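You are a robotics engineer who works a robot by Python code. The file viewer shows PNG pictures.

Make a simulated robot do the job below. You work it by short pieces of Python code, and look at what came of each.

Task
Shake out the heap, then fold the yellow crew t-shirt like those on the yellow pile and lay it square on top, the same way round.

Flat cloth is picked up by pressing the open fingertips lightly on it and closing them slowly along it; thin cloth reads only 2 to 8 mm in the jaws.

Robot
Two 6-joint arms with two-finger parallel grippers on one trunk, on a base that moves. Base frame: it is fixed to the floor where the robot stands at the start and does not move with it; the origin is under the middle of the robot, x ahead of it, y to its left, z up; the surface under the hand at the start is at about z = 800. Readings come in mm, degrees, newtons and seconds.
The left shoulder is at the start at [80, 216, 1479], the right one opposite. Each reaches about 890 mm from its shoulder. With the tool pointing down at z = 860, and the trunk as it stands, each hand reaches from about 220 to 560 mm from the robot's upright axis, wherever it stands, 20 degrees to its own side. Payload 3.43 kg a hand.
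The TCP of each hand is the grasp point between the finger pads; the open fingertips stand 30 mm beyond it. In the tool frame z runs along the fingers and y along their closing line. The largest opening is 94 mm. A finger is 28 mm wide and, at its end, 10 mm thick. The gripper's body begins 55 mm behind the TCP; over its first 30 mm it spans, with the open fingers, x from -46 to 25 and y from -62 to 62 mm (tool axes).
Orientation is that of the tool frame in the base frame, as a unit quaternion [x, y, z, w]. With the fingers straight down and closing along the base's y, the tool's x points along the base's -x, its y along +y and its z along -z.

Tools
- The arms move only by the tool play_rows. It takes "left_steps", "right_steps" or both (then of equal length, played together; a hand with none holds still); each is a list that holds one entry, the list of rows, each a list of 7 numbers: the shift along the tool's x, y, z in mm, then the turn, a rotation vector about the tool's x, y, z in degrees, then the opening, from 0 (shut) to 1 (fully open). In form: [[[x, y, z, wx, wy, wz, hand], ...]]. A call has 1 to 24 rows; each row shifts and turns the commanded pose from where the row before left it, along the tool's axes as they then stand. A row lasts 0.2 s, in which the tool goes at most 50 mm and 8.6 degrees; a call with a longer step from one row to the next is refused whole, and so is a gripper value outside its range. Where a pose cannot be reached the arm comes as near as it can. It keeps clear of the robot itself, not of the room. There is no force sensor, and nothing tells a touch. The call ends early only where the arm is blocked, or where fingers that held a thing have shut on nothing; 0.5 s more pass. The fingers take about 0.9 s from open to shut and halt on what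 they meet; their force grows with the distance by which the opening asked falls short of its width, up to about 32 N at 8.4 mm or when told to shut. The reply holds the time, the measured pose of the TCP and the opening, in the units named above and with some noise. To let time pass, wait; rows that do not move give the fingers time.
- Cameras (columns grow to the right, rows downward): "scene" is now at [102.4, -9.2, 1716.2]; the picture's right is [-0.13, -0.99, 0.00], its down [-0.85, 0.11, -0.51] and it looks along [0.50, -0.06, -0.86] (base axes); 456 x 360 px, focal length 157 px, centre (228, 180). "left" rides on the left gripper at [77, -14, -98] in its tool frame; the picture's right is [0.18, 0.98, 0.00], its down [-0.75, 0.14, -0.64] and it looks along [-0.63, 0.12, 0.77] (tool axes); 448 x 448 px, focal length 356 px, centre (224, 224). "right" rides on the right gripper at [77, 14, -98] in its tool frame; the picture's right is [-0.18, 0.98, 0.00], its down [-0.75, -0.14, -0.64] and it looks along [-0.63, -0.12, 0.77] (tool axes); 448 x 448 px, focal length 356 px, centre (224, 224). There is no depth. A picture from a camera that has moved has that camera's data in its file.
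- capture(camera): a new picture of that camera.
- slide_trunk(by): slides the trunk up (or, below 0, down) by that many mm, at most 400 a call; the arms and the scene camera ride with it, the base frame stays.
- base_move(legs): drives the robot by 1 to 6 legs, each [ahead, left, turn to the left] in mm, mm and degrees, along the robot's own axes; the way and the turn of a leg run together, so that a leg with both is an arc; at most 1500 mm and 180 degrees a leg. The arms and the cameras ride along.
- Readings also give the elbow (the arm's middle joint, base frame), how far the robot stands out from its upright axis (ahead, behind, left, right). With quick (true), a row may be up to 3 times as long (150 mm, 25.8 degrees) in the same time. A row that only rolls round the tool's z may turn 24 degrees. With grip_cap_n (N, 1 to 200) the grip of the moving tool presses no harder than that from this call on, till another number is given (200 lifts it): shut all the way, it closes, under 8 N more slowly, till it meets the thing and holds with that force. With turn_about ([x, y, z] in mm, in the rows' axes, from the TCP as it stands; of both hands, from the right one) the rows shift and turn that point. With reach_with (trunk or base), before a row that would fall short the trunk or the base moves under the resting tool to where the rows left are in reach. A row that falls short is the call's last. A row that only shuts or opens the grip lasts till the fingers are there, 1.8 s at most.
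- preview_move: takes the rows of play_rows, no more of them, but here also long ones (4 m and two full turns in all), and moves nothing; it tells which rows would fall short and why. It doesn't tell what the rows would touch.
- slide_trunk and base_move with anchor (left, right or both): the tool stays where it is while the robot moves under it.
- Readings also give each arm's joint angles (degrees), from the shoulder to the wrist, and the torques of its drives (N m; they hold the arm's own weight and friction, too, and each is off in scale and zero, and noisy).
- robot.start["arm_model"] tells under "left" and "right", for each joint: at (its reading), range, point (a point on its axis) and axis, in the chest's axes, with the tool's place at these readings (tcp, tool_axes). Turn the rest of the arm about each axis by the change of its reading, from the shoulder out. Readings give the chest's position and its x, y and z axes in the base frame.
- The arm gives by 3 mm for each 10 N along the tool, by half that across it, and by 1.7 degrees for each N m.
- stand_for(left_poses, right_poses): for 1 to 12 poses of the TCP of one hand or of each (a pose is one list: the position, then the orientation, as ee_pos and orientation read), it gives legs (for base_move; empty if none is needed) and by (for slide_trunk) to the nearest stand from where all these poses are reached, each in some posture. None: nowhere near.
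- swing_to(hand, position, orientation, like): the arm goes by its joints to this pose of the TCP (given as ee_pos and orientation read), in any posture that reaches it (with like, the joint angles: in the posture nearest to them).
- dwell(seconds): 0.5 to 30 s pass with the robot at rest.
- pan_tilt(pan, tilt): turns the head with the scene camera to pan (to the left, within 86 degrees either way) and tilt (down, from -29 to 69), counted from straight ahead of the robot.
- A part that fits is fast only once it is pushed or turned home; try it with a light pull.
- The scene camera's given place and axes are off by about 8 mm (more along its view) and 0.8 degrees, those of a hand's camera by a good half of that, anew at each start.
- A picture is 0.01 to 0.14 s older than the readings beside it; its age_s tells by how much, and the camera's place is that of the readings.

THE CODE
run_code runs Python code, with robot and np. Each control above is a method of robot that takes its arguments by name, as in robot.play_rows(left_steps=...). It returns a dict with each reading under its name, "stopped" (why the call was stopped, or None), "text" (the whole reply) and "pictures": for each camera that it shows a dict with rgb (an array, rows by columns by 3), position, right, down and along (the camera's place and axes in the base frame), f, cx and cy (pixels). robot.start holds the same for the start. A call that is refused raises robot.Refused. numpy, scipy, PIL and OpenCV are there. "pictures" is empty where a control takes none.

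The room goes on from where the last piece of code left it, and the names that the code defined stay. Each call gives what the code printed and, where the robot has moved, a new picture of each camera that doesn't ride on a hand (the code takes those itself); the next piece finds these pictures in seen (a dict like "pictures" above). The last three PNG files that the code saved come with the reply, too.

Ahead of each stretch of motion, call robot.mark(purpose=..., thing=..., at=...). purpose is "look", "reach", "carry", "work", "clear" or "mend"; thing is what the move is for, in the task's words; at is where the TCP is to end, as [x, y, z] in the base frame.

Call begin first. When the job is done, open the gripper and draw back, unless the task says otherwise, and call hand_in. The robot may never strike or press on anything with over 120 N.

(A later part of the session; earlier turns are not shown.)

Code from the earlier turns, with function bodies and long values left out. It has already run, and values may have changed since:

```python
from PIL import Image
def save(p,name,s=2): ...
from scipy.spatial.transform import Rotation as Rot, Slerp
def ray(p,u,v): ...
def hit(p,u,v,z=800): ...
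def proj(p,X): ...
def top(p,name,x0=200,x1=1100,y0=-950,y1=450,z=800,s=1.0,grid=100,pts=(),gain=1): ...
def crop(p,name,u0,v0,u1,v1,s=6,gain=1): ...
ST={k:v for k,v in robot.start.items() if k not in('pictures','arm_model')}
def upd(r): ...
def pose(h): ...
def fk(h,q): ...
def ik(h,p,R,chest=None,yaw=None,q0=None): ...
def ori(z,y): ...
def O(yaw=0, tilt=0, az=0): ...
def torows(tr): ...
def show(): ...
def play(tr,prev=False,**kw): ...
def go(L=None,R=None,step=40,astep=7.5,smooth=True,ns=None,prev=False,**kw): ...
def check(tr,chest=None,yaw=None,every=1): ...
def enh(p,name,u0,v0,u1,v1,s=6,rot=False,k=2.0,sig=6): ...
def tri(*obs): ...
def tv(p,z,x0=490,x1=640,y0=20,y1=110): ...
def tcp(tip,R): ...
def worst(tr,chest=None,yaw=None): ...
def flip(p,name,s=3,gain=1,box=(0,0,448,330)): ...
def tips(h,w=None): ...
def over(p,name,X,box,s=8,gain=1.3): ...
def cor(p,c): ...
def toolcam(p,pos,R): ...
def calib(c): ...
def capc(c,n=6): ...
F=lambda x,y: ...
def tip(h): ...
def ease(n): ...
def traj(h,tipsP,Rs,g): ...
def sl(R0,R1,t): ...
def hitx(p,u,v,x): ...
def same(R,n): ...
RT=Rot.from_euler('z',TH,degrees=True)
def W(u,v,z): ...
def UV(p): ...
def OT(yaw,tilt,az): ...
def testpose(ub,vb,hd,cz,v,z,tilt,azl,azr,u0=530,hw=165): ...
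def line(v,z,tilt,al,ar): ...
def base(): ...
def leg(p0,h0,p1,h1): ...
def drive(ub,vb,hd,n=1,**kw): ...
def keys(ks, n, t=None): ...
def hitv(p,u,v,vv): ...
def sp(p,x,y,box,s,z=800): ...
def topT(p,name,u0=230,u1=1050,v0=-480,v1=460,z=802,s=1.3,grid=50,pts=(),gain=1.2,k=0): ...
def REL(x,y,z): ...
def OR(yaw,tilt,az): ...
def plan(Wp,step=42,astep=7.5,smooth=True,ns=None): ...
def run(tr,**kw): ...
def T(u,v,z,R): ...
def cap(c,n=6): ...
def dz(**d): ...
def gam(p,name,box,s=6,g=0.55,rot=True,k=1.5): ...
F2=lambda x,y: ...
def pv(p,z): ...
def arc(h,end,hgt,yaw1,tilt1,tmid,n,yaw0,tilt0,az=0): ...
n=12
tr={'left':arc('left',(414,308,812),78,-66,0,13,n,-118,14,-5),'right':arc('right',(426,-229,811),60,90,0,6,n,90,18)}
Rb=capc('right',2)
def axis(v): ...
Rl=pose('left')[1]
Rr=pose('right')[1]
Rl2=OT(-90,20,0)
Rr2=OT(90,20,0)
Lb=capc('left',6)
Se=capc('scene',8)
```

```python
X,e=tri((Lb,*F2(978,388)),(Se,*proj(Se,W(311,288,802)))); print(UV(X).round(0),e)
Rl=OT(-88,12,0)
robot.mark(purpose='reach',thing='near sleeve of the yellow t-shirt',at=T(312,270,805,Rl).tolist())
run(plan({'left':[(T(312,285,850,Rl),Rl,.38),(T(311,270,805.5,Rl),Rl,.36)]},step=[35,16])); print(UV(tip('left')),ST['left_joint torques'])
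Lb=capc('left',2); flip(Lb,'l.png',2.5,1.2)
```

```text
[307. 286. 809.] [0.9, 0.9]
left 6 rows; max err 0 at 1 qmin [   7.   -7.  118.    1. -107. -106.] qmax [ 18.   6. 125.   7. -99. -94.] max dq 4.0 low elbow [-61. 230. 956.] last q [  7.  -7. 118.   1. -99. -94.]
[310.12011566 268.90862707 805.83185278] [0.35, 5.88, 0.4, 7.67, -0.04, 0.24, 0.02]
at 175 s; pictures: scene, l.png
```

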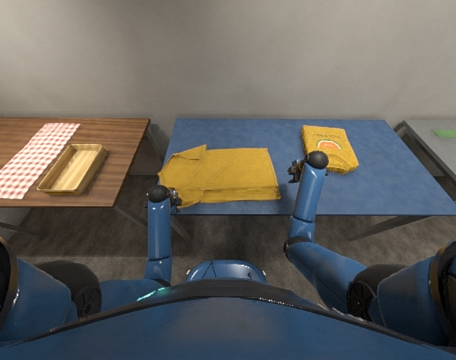

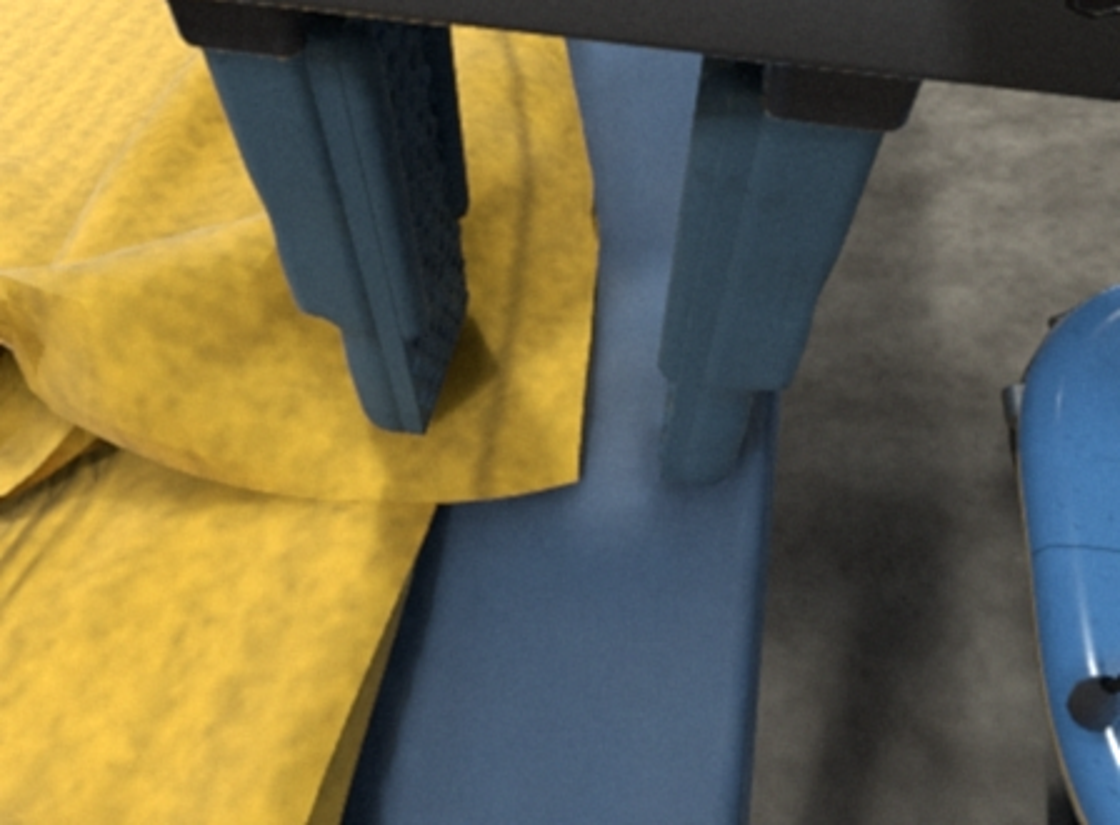

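```python
robot.mark(purpose='work',thing='near sleeve of the yellow t-shirt (fold it in)',at=T(552,215,812,OT(-125,0,0)).tolist())
p,R=pose('left')
go(L=[(p-[0,0,1.5],None,None),(p-[0,0,5],None,0.0),(None,None,0.0)],ns=[1,5,1]); print(ST['left_gripper_width'],UV(tip('left')))
tr={'left':arc('left',(552,216,813),88,-125,2,13,14,-88,12,-5)}
if 1.5<ST['left_gripper_width']<3.6:
    run(tr); show()
Lb=capc('left',2); flip(Lb,'l.png',2.5,1.2); Se=capc('scene',8); topT(Se,'t.png',u0=180,u1=830,v0=-330,v1=470,s=1.7,k=2);
```

```text
1.9 [310.97181848 269.39311953 803.37474349]
left 14 rows; max err 0 at 11 qmin [  -2.   -7.   51.    0. -104. -123.] qmax [  7.  41. 123.   4. -90. -94.] max dq 12.0 low elbow [-63. 229. 956.] last q [  -2.   41.   51.    0.  -90. -123.]
left off by [ 0.4  0.5 -3.7] time: 185.6
left_ee_pos: [530.4, 263.8, 839.3]
left_orientation: [0.865, 0.501, 0.014, 0.009]
left_gripper_width: 1.9
left_joint angles: [-1.6, 40.8, 0.0, 51.2, 0.2, -90.1, -123.2]
left_joint torques: [-0.01, 18.65, 0.0, 7.93, 0.0, -0.07, 0.02]
left_elbow: [205.0, 245.0, 1070.0]
right_ee_pos: [454.7
left [530.4 263.8 839.3] z [ 0.03 -0.   -1.  ] y [ 0.87 -0.5   0.03] w 1.9 q [-1.6, 40.8, 0.0, 51.2, 0.2, -90.1, -123.2] elb [205.0, 245.0, 1070.0]
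right [ 454.7 -262.   927.7] z [ 0.33  0.03 -0.94] y [-0.94 -0.08 -0.33] w 47.4 q [14.4, 14.6, 0.0, 108.5, 4.9, -103.9, -102.4] elb [102.9, -221.0, 979.0]
t 185.6 base [-117.2, 6.5, 5.0] chest [-120.1, 7.8, 1320.1] out [720.0, 400.0, 350.0, 420.0]
at 186 s; pictures: scene, l.png, t.png
```

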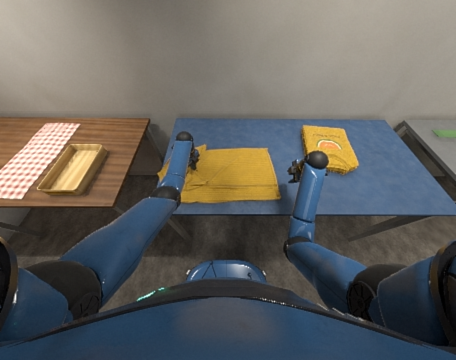

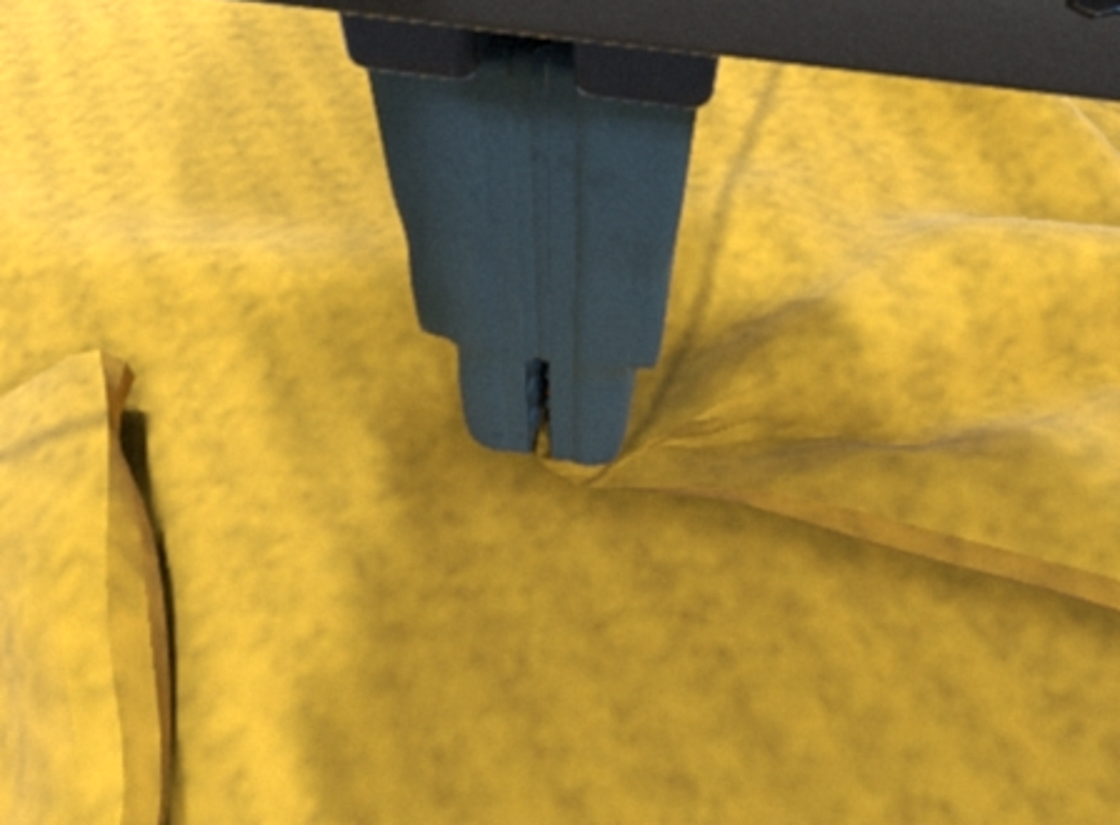

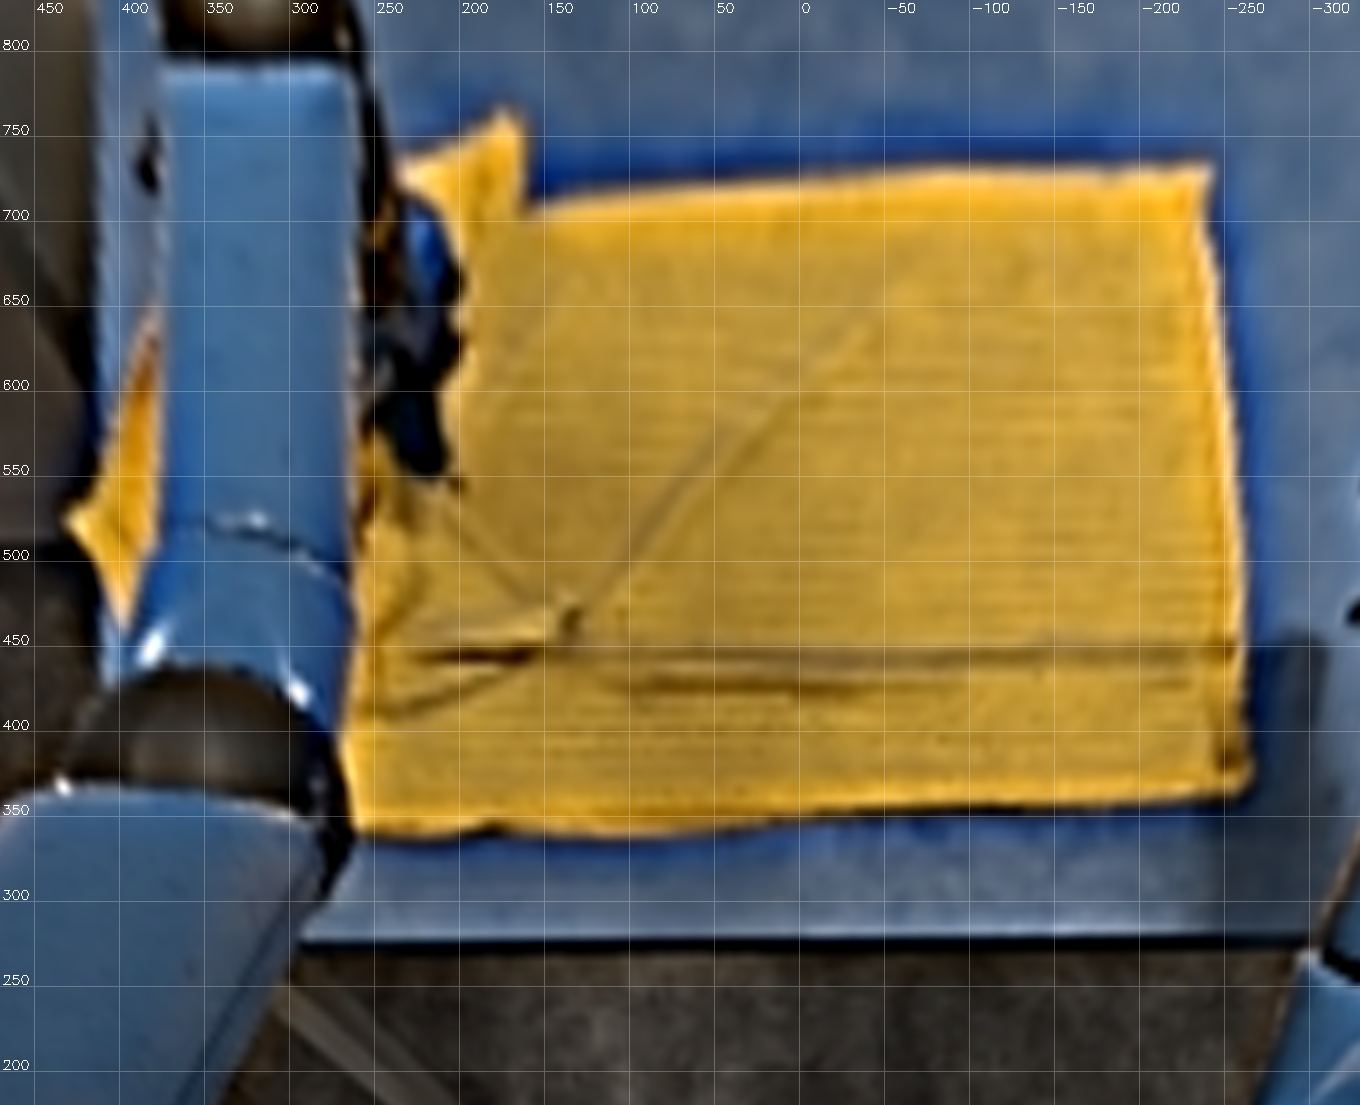

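```python
Rl=pose('left')[1]
robot.mark(purpose='clear',thing='near sleeve of the yellow t-shirt',at=T(525,265,905,OT(-90,12,0)).tolist())
go(L=[(None,None,.2)])
Rl2=OT(-90,12,0); Rr2=OT(90,12,0)
run(plan({'left':[(T(550,218,850,Rl),Rl,.25),(T(528,262,905,Rl2),Rl2,.6)],'right':[(T(470,-295,902,OT(90,17,0)),OT(90,17,0),.5),(T(510,-285,905,Rr2),Rr2,.5)]},step=[25,35]))
robot.mark(purpose='reach',thing='far cuff and hem corner of the yellow t-shirt',at=T(712,-285,875,Rr2).tolist())
drive(85,17,0); upd(robot.slide_trunk(by=-30)); show()
Lb=capc('left',6); flip(Lb,'l.png',2.5,1.2); Rb=capc('right',6)
a=topT(Lb,None,620,830,100,330,z=808,s=3.5,gain=1.1,k=1.8); b=topT(Rb,None,620,830,-310,-140,z=803,s=3.5,gain=1.1,k=1.8); Image.fromarray(np.hstack([a,b])).save('h.png')
Se=capc('scene',8); topT(Se,'t.png',u0=250,u1=830,v0=-330,v1=470,s=1.7,k=2);
```

```text
left 7 rows; max err 0 at 1 qmin [  -2.   31.   50.    0. -104. -123.] qmax [  3.  41.  85.   1. -90. -93.] max dq 6.0 low elbow [ 156.  260. 1028.] last q [   3.   31.   85.    1. -104.  -93.]
right 7 rows; max err 0 at 5 qmin [  10.   15.   88.    2. -105. -102.] qmax [  14.   29.  108.    5. -104.  -99.] max dq 4.0 low elbow [ 104. -221.  979.] last q [  10.   29.   88.    2. -105.  -99.]
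legs [[201.   0.   0.]] stopped None -> uv [83. 19.] hd 0.0
left [695.5 323.8 904.3] z [ 0.21  0.02 -0.98] y [0.97 0.08 0.21] w 56.4 q [3.1, 30.6, 0.0, 85.7, 0.5, -104.0, -92.9] elb [354.0, 277.0, 997.0]
right [ 726.2 -222.5  905.3] z [ 0.21  0.02 -0.98] y [-0.97 -0.09 -0.21] w 47.4 q [10.0, 29.0, 0.0, 88.5, 2.3, -105.3, -99.2] elb [385.0, -201.0, 992.0]
t 191.8 base [81.1, 26.2, 5.0] chest [78.8, 25.4, 1290.6] out [680.0, 400.0, 350.0, 410.0]
at 192 s; pictures: scene, l.png, h.png, t.png
```

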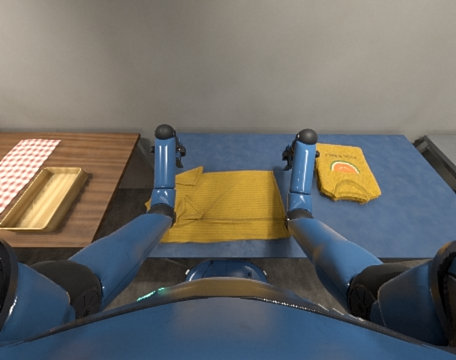

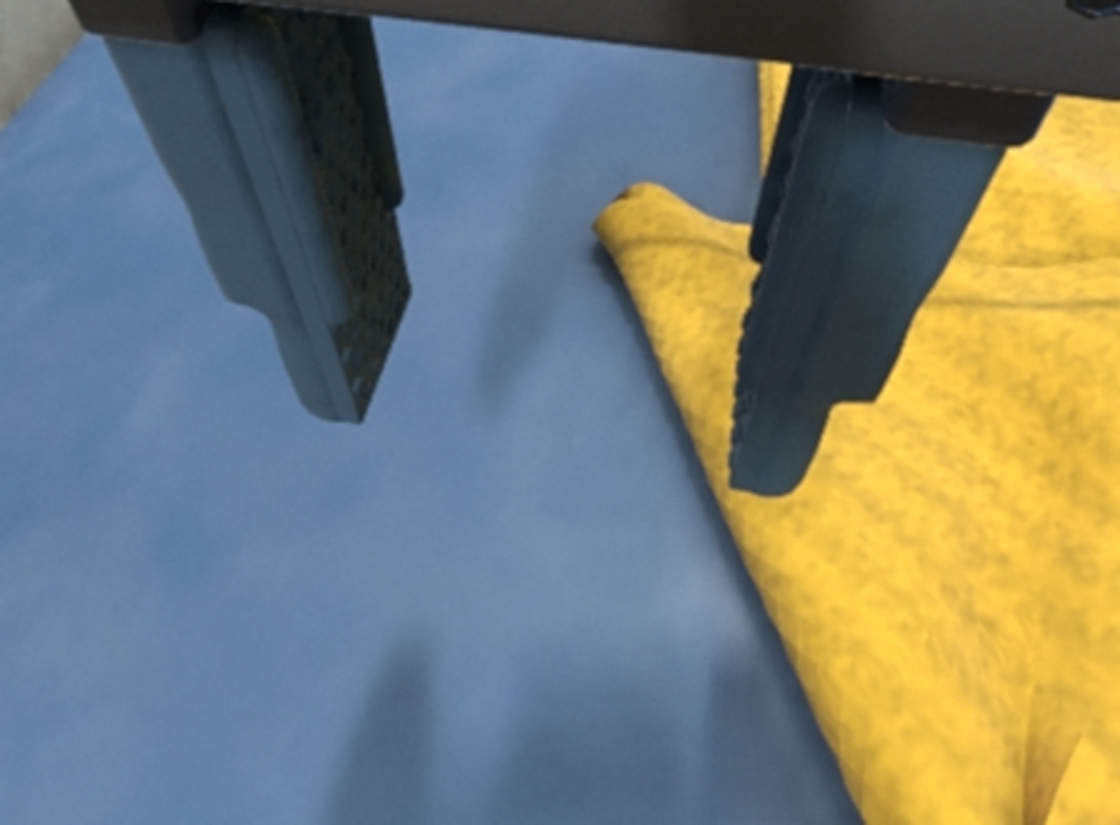

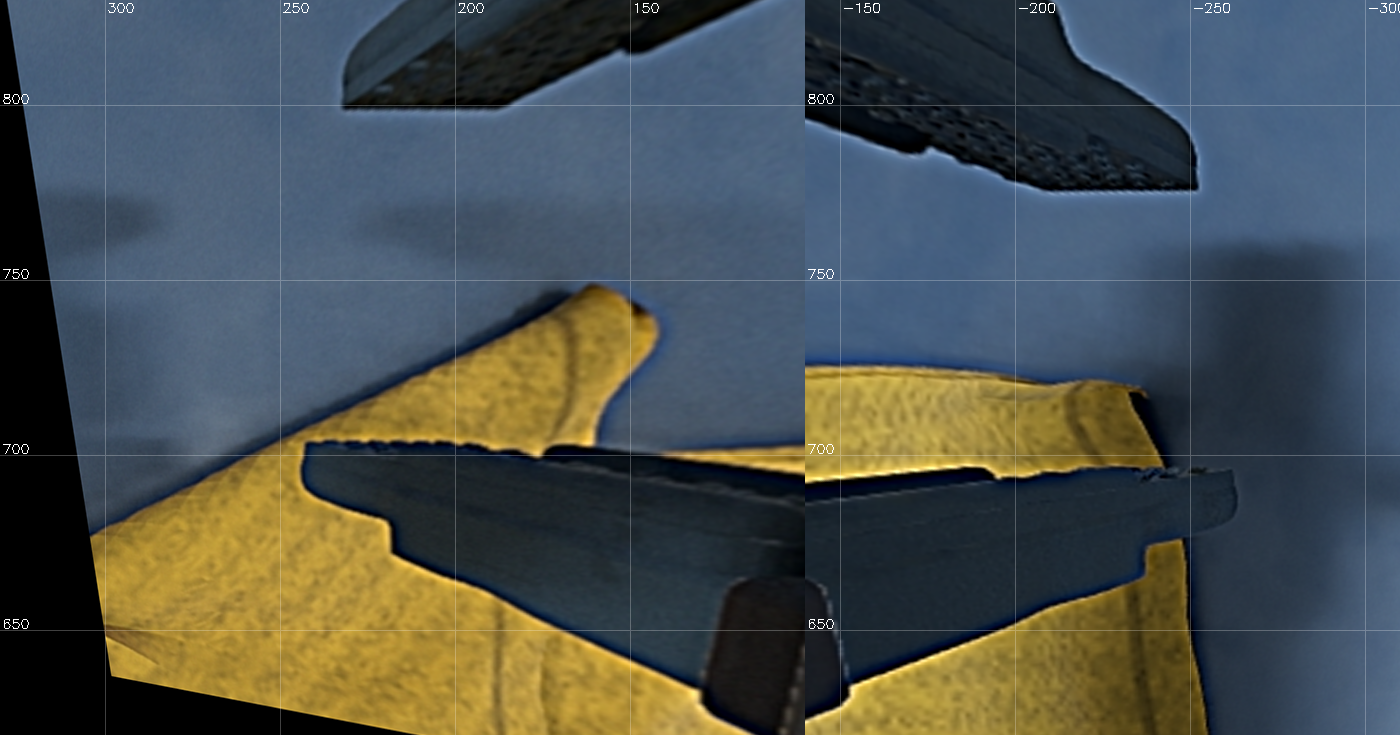

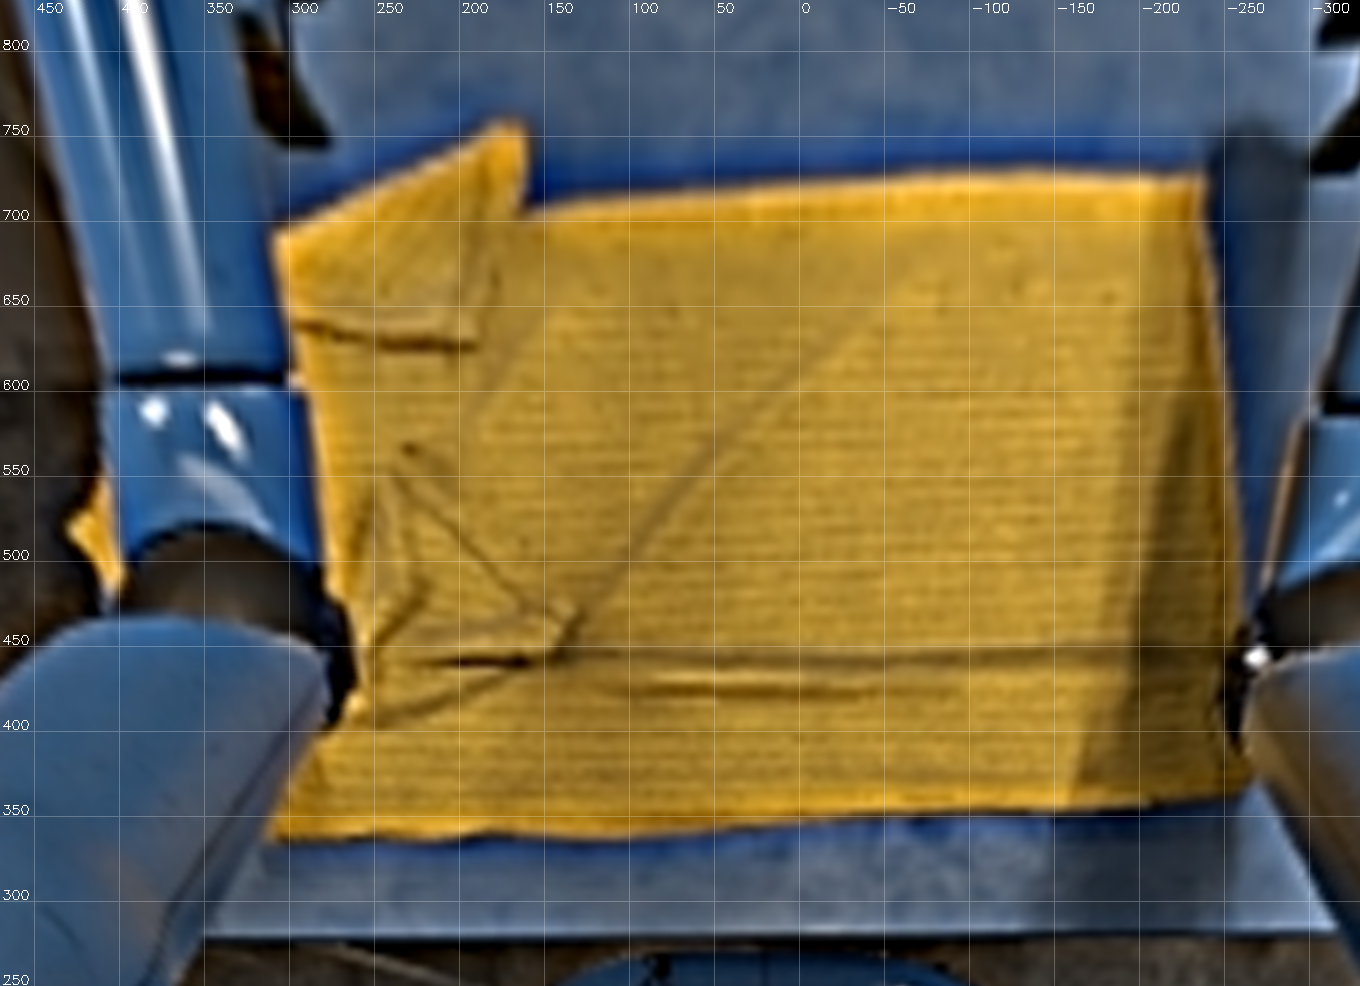

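```python
Rl=OT(-64,0,0); Rr=OT(90,0,0)
robot.mark(purpose='reach',thing='far cuff and hem corner of the yellow t-shirt',at=T(711,-216,801,Rr).tolist())
run(plan({'left':[(T(731,186,835,Rl),Rl,.45),(T(731,182,802,Rl),Rl,.45)],'right':[(T(711,-222,832,Rr),Rr,.45),(T(711,-216,801,Rr),Rr,.45)]},step=[35,15]))
for h in('left','right'): print(UV(tip(h)),ST[h+'_joint torques'])
Lb=capc('left',2); flip(Lb,'l.png',2.5,1.2); Rb=capc('right',2); flip(Rb,'r.png',2.5,1.2)
```

```text
left 7 rows; max err 0 at 3 qmin [  -5.   31.   60.   -1. -105.  -93.] qmax [  3.  39.  86.   0. -98. -59.] max dq 9.0 low elbow [354. 277. 998.] last q [ -5.  38.  60.  -0. -98. -59.]
right 7 rows; max err 0 at 4 qmin [   2.   29.   68.    0. -107.  -99.] qmax [  10.   34.   88.    2. -101.  -92.] max dq 4.0 low elbow [ 385. -201.  992.] last q [   2.   34.   68.    0. -101.  -92.]
[731.00149573 182.11156175 803.90006006] [0.46, 16.23, 0.26, 6.44, 0.11, -0.1, -0.02]
[ 711.53062654 -216.16553602  802.50029996] [-0.33, 16.27, 0.29, 6.29, 0.19, 0.04, -0.02]
at 194 s; pictures: scene, l.png, r.png
```

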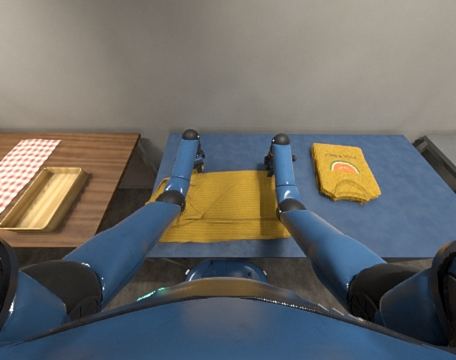

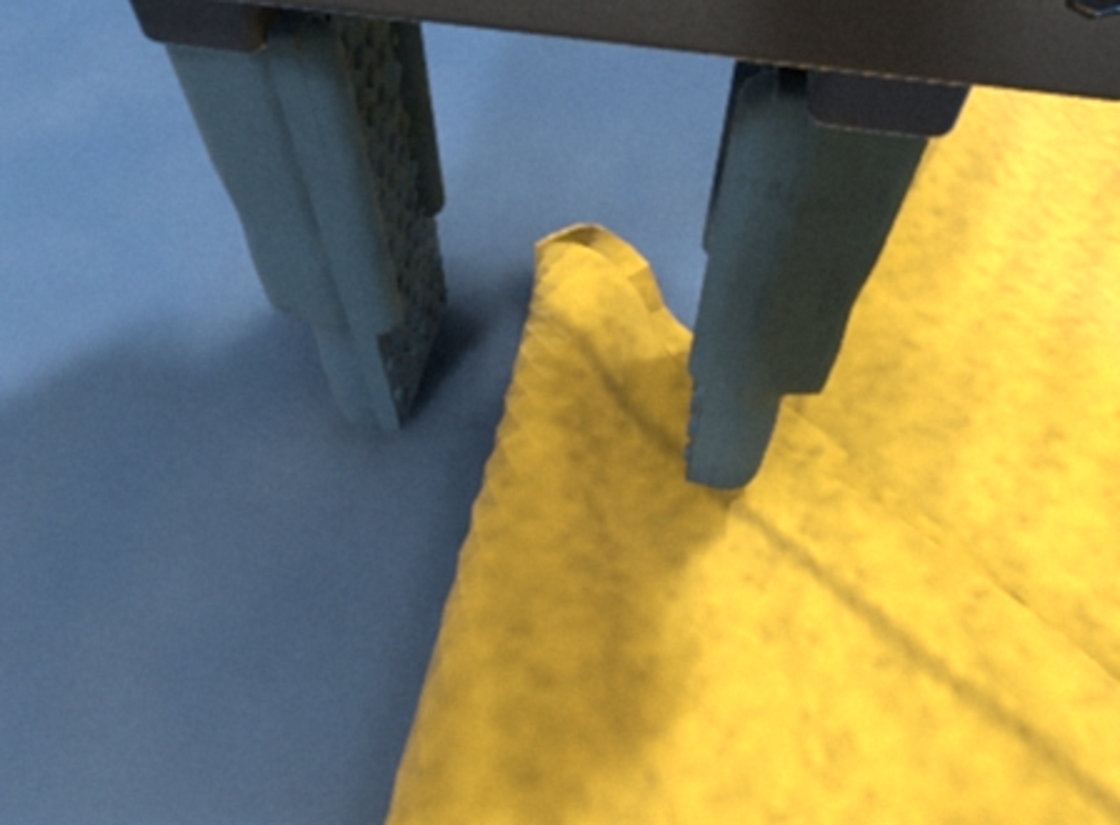

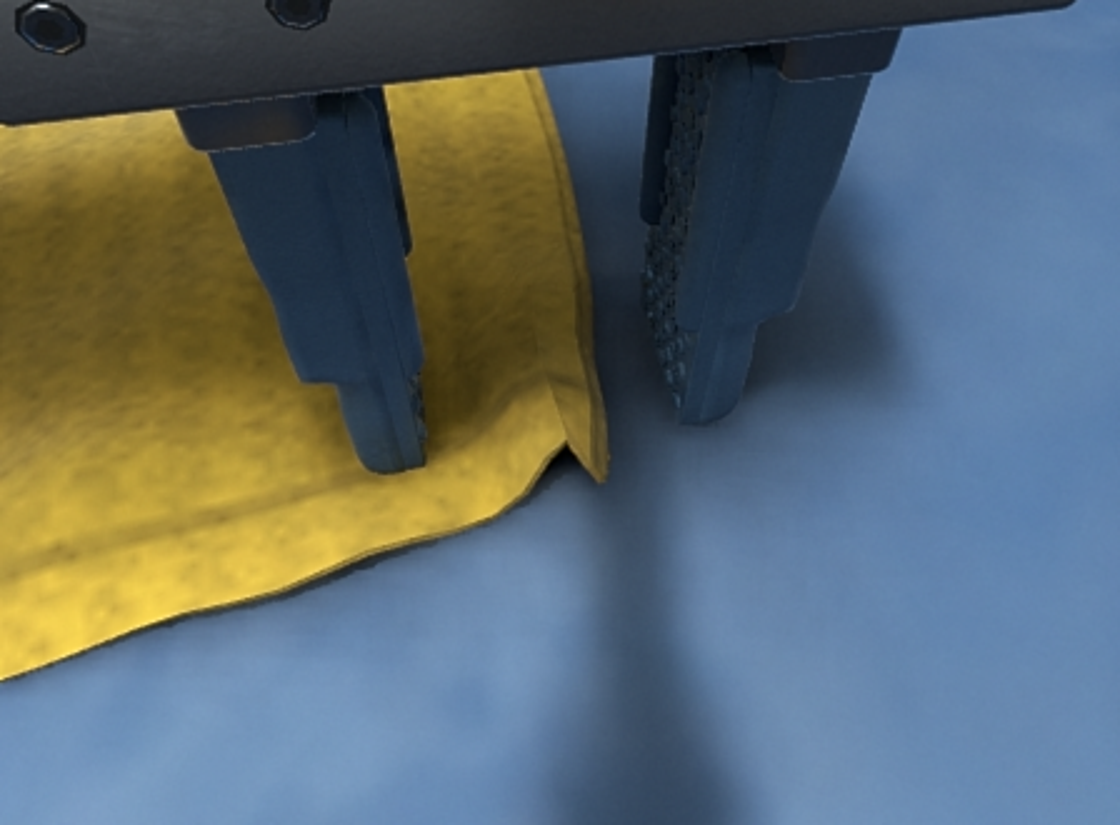

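```python
robot.mark(purpose='work',thing='far side of the yellow t-shirt (fold it in)',at=T(559,-226,811,OT(90,15,0)).tolist())
pl,_=pose('left'); pr,_=pose('right')
go(L=[(pl-[0,0,1.5],None,None),(pl-[0,0,2],None,0.0),(None,None,0.0)],R=[(pr-[0,0,1.5],None,None),(None,None,0.0),(None,None,0.0)],ns=[1,5,1])
print(ST['left_gripper_width'],ST['right_gripper_width'])
Lw=[((738,200,860),(-66,12)),((722,225,925),(-72,26)),((660,243,975),(-80,40)),((580,248,982),(-84,44)),((490,240,935),(-76,40)),((420,231,865),(-64,32)),((392,227,818),(-56,26))]
Rw=[((706,-217,822),(90,2)),((690,-218,845),(90,6)),((665,-220,862),(90,10)),((630,-222,866),(90,13)),((595,-224,852),(90,15)),((570,-225,830),(90,16)),((559,-226,813),(90,16))]
mk=lambda w:[(T(*p,OT(o[0],o[1],0)),OT(o[0],o[1],0),0) for p,o in w]
tr=plan({'left':mk(Lw),'right':mk(Rw)},step=32)
if min(ST['left_gripper_width'],ST['right_gripper_width'])>1.5:
    run(tr); show()
Lb=capc('left',2); flip(Lb,'l.png',2.5,1.2); Rb=capc('right',2); flip(Rb,'r.png',2.5,1.2)
Se=capc('scene',8); topT(Se,'t.png',u0=250,u1=780,v0=-330,v1=470,s=1.7,k=2);
```

```text
3.7 2.9
left 18 rows; max err 18 at 14 qmin [  -5.  -36.   59.   -1. -101.  -86.] qmax [  3.  39. 147.   2. -80. -53.] max dq 12.0 low elbow [132. 246. 926.] last q [ -3. -36. 142.  -1. -80. -53.]
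right 18 rows; max err 0 at 6 qmin [   2.   -0.   67.   -0. -110.  -94.] qmax [   5.   34.  117.    1. -101.  -92.] max dq 5.0 low elbow [ 212. -183.  928.] last q [   5.   -0.  117.    1. -101.  -94.]
NOT RUN left hand would fall short: row 12, 13, 14 (row 12: joint 3 at its end (1 is at the shoulder); short by 26.0 mm and 2.0 degrees; another posture of the arm reaches the last pose; with reach_with the robot looks for a place from which the rows are in reach)
Traceback (most recent call last):
  File "code65", line 11, in <module>
    run(tr); show()
    ~~~^^^^
  File "code36", line 31, in run
    if 'every row' not in r['text']: print('NOT RUN',r['text']); raise SystemExit('not in reach')
                                                                 ^^^^^^^^^^^^^^^^^^^^^^^^^^^^^^^^
SystemExit: not in reach
at 201 s; pictures: scene
```

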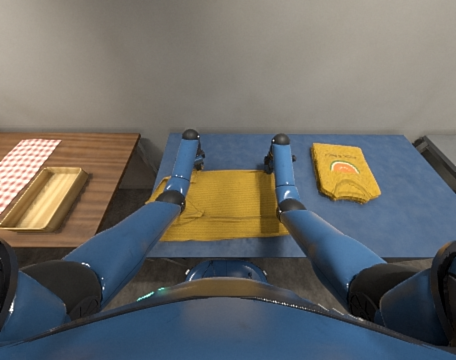

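```python
Lw=[((738,200,860),(-66,10)),((722,225,920),(-72,21)),((660,243,960),(-80,31)),((580,247,955),(-84,33)),((495,240,905),(-76,25)),((425,231,852),(-64,16)),((392,227,818),(-56,11))]
tr=plan({'left':mk(Lw),'right':mk(Rw)},step=32)
run(tr); show()
Lb=capc('left',2); flip(Lb,'l.png',2.5,1.2); Rb=capc('right',2); flip(Rb,'r.png',2.5,1.2)
Se=capc('scene',8); topT(Se,'t.png',u0=250,u1=780,v0=-330,v1=470,s=1.7,k=2);
```

```text
left 17 rows; max err 0 at 8 qmin [  -5.  -24.   59.   -1. -110.  -85.] qmax [  3.  39. 143.   1. -98. -54.] max dq 11.0 low elbow [139. 247. 926.] last q [  -2.  -24.  140.   -0. -105.  -54.]
right 17 rows; max err 0 at 17 qmin [   2.   -0.   67.   -0. -110.  -94.] qmax [   5.   34.  117.    1. -101.  -92.] max dq 5.0 low elbow [ 212. -183.  928.] last q [   5.   -0.  117.    1. -101.  -94.]
right off by [-0.6  1.  -3. ] time: 205.2
left_ee_pos: [366.1, 260.5, 845.4]
left_orientation: [0.432, 0.896, 0.049, 0.09]
left_gripper_width: 3.7
left_joint angles: [-1.5, -24.9, 0.0, 139.7, 0.1, -103.2, -55.0]
left_joint torques: [2.11, -1.13, 0.14, 6.68, -1.3, -0.6, -0.03]
left_elbow: [22.0, 240.0, 946.0]
right_ee_pos: [567.7
left [366.1 260.5 845.4] z [ 0.2   0.01 -0.98] y [0.77 0.62 0.17] w 3.7 q [-1.5, -24.9, 0.0, 139.7, 0.1, -103.2, -55.0] elb [22.0, 240.0, 946.0]
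right [ 567.7 -176.1  838.8] z [ 0.27  0.03 -0.96] y [-0.96 -0.09 -0.27] w 2.7 q [5.0, -0.5, 0.0, 116.9, 1.9, -100.6, -94.9] elb [211.0, -183.0, 928.0]
t 205.2 base [81.1, 26.2, 5.0] chest [79.0, 25.4, 1290.6] out [500.0, 400.0, 350.0, 350.0]
at 205 s; pictures: scene, l.png, r.png, t.png
```

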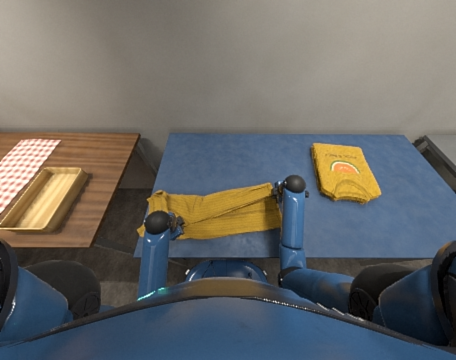

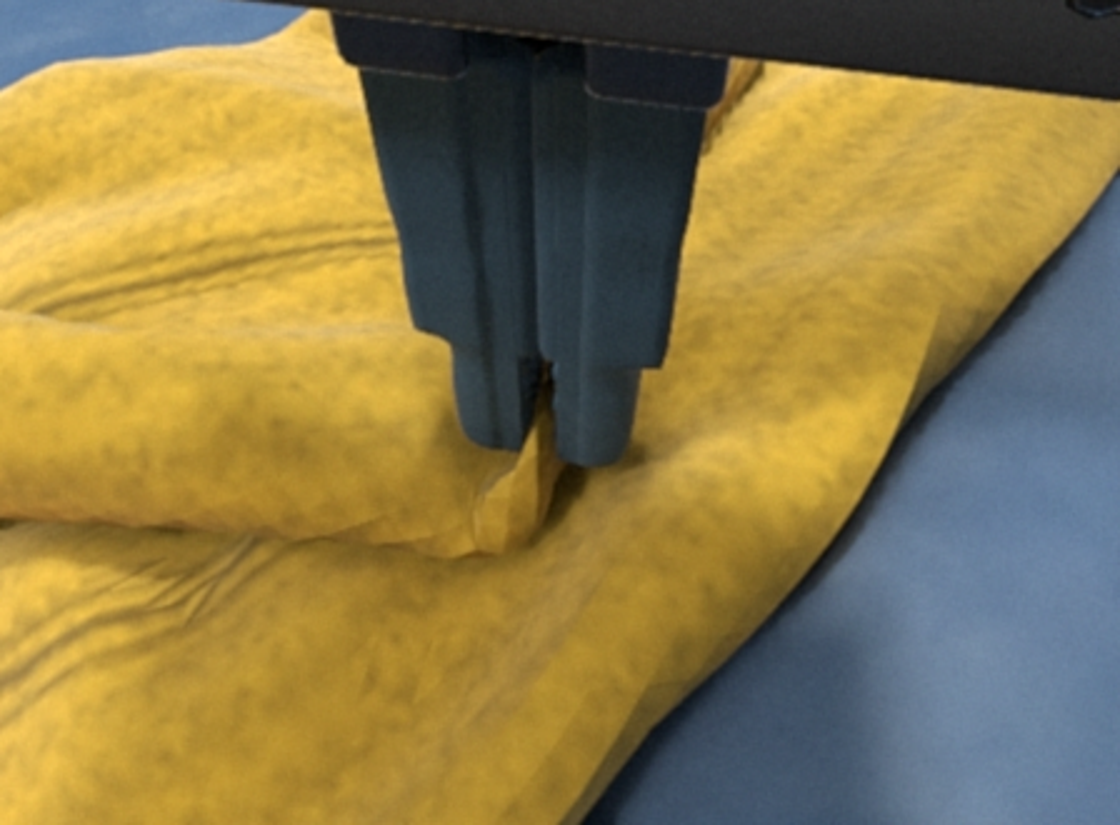

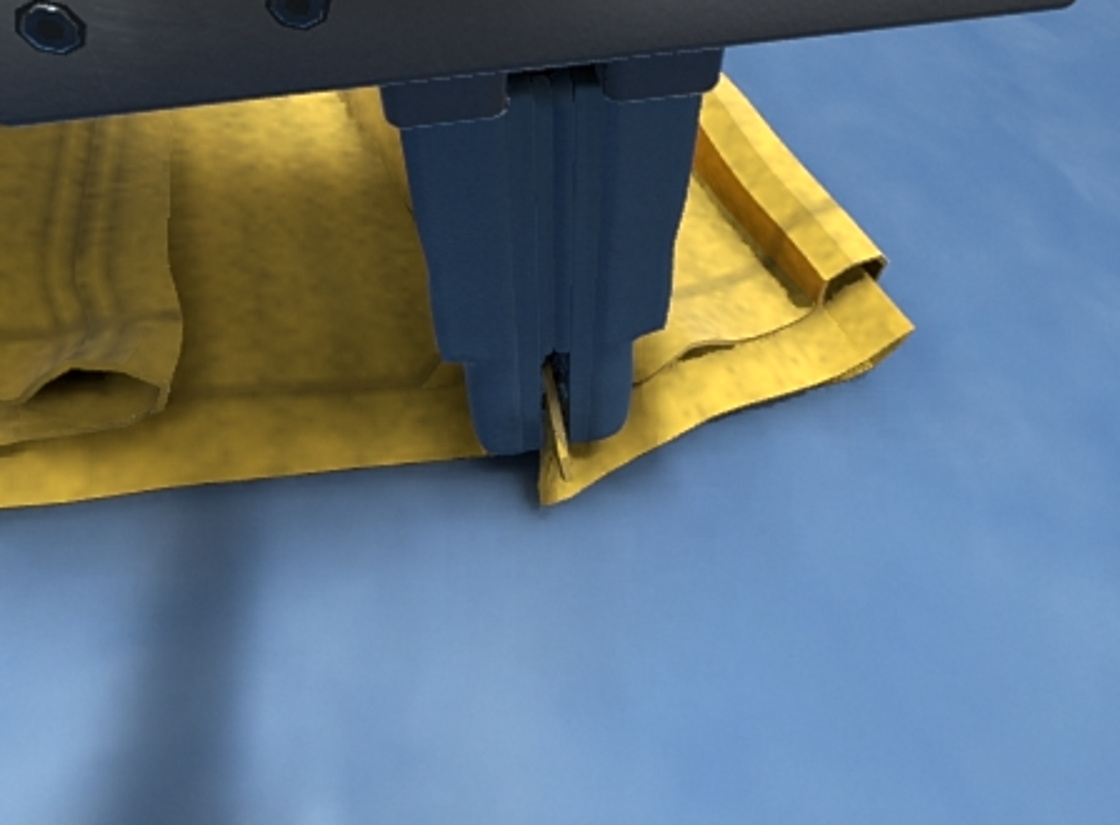

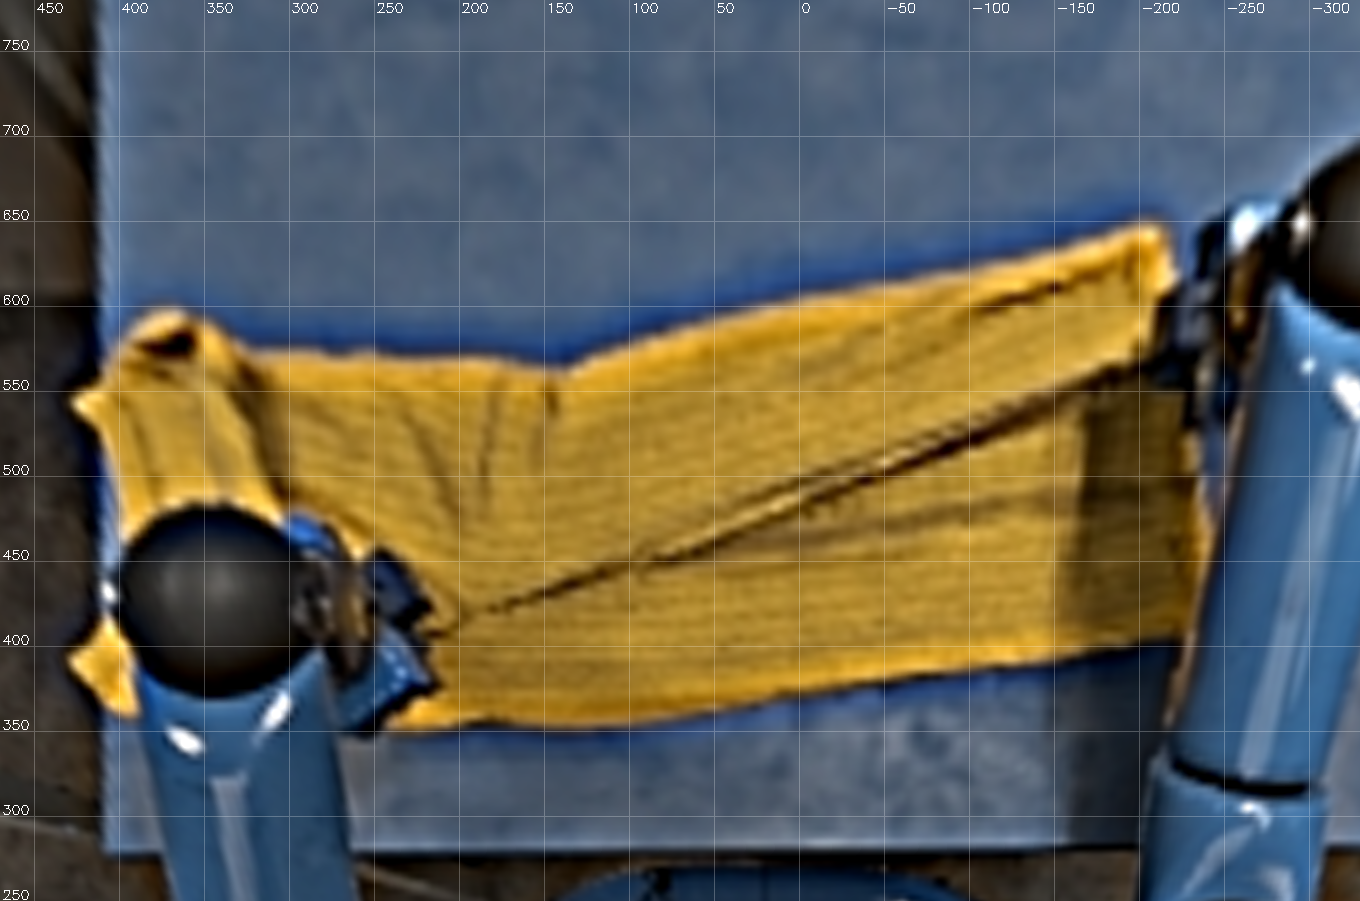

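```python
Lw=[((430,205,855),(-58,15)),((520,195,905),(-64,24)),((620,195,915),(-66,22)),((700,196,875),(-62,11)),((748,198,825),(-58,2))]
Rw=[((570,-220,830),(90,15)),((610,-212,858),(91,13)),((665,-205,868),(92,9)),((718,-200,848),(94,4)),((750,-198,818),(96,0))]
tr=plan({'left':mk(Lw),'right':mk(Rw)},step=32)
robot.mark(purpose='mend',thing='far side of the yellow t-shirt (open the fold again)',at=tr['right'][0][-1].tolist())
run(tr); show(); print(ST['left_joint torques'])
Lb=capc('left',2); flip(Lb,'l.png',2.5,1.2); Rb=capc('right',2); flip(Rb,'r.png',2.5,1.2)
Se=capc('scene',8); topT(Se,'t.png',u0=250,u1=850,v0=-330,v1=470,s=1.7,k=2);
```

```text
left 14 rows; max err 0 at 2 qmin [  -9.  -25.   61.   -4. -112.  -61.] qmax [ -2.  40. 142.   0. -99. -51.] max dq 14.0 low elbow [148. 247. 927.] last q [ -4.  40.  61.  -0. -99. -54.]
right 14 rows; max err 0 at 12 qmin [   0.   -1.   56.    0. -112.  -96.] qmax [  5.  42. 117.   2. -98. -93.] max dq 9.0 low elbow [ 211. -182.  928.] last q [  0.  42.  56.   0. -98. -96.]
left off by [-0.1  3.1 -6.8] time: 209.5
left_ee_pos: [726.8, 265.4, 848.2]
left_orientation: [0.443, 0.896, 0.011, 0.007]
left_gripper_width: 3.7
left_joint angles: [-3.5, 40.3, 0.0, 59.0, -0.8, -98.0, -54.2]
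left_joint torques: [0.56, 18.98, 0.07, 8.03, -0.06, -0.06, 0.03]
left_elbow: [403.0, 254.0, 1038.0]
right_ee_pos: [767
right off by [ 2.8 -3.  -1.1] time: 209.5
left_ee_pos: [726.8, 265.4, 848.2]
left_orientation: [0.443, 0.896, 0.011, 0.007]
left_gripper_width: 3.7
left_joint angles: [-3.5, 40.3, 0.0, 59.0, -0.8, -98.0, -54.2]
left_joint torques: [0.56, 18.98, 0.07, 8.03, -0.06, -0.06, 0.03]
left_elbow: [403.0, 254.0, 1038.0]
right_ee_pos: [767
left [726.8 265.4 848.2] z [ 0.02  0.01 -1.  ] y [0.79 0.61 0.03] w 3.7 q [-3.5, 40.3, 0.0, 59.0, -0.8, -98.0, -54.2] elb [403.0, 254.0, 1038.0]
right [ 767.2 -134.9  846.9] z [ 0. -0. -1.] y [-0.98 -0.19 -0.  ] w 2.7 q [0.3, 42.1, 0.0, 55.5, -0.1, -97.3, -96.2] elb [447.0, -161.0, 1047.0]
t 209.5 base [81.1, 26.2, 5.0] chest [79.3, 25.5, 1290.5] out [720.0, 400.0, 350.0, 340.0]
[0.56, 18.98, 0.07, 8.03, -0.06, -0.06, 0.03]
at 210 s; pictures: scene, l.png, r.png, t.png
```

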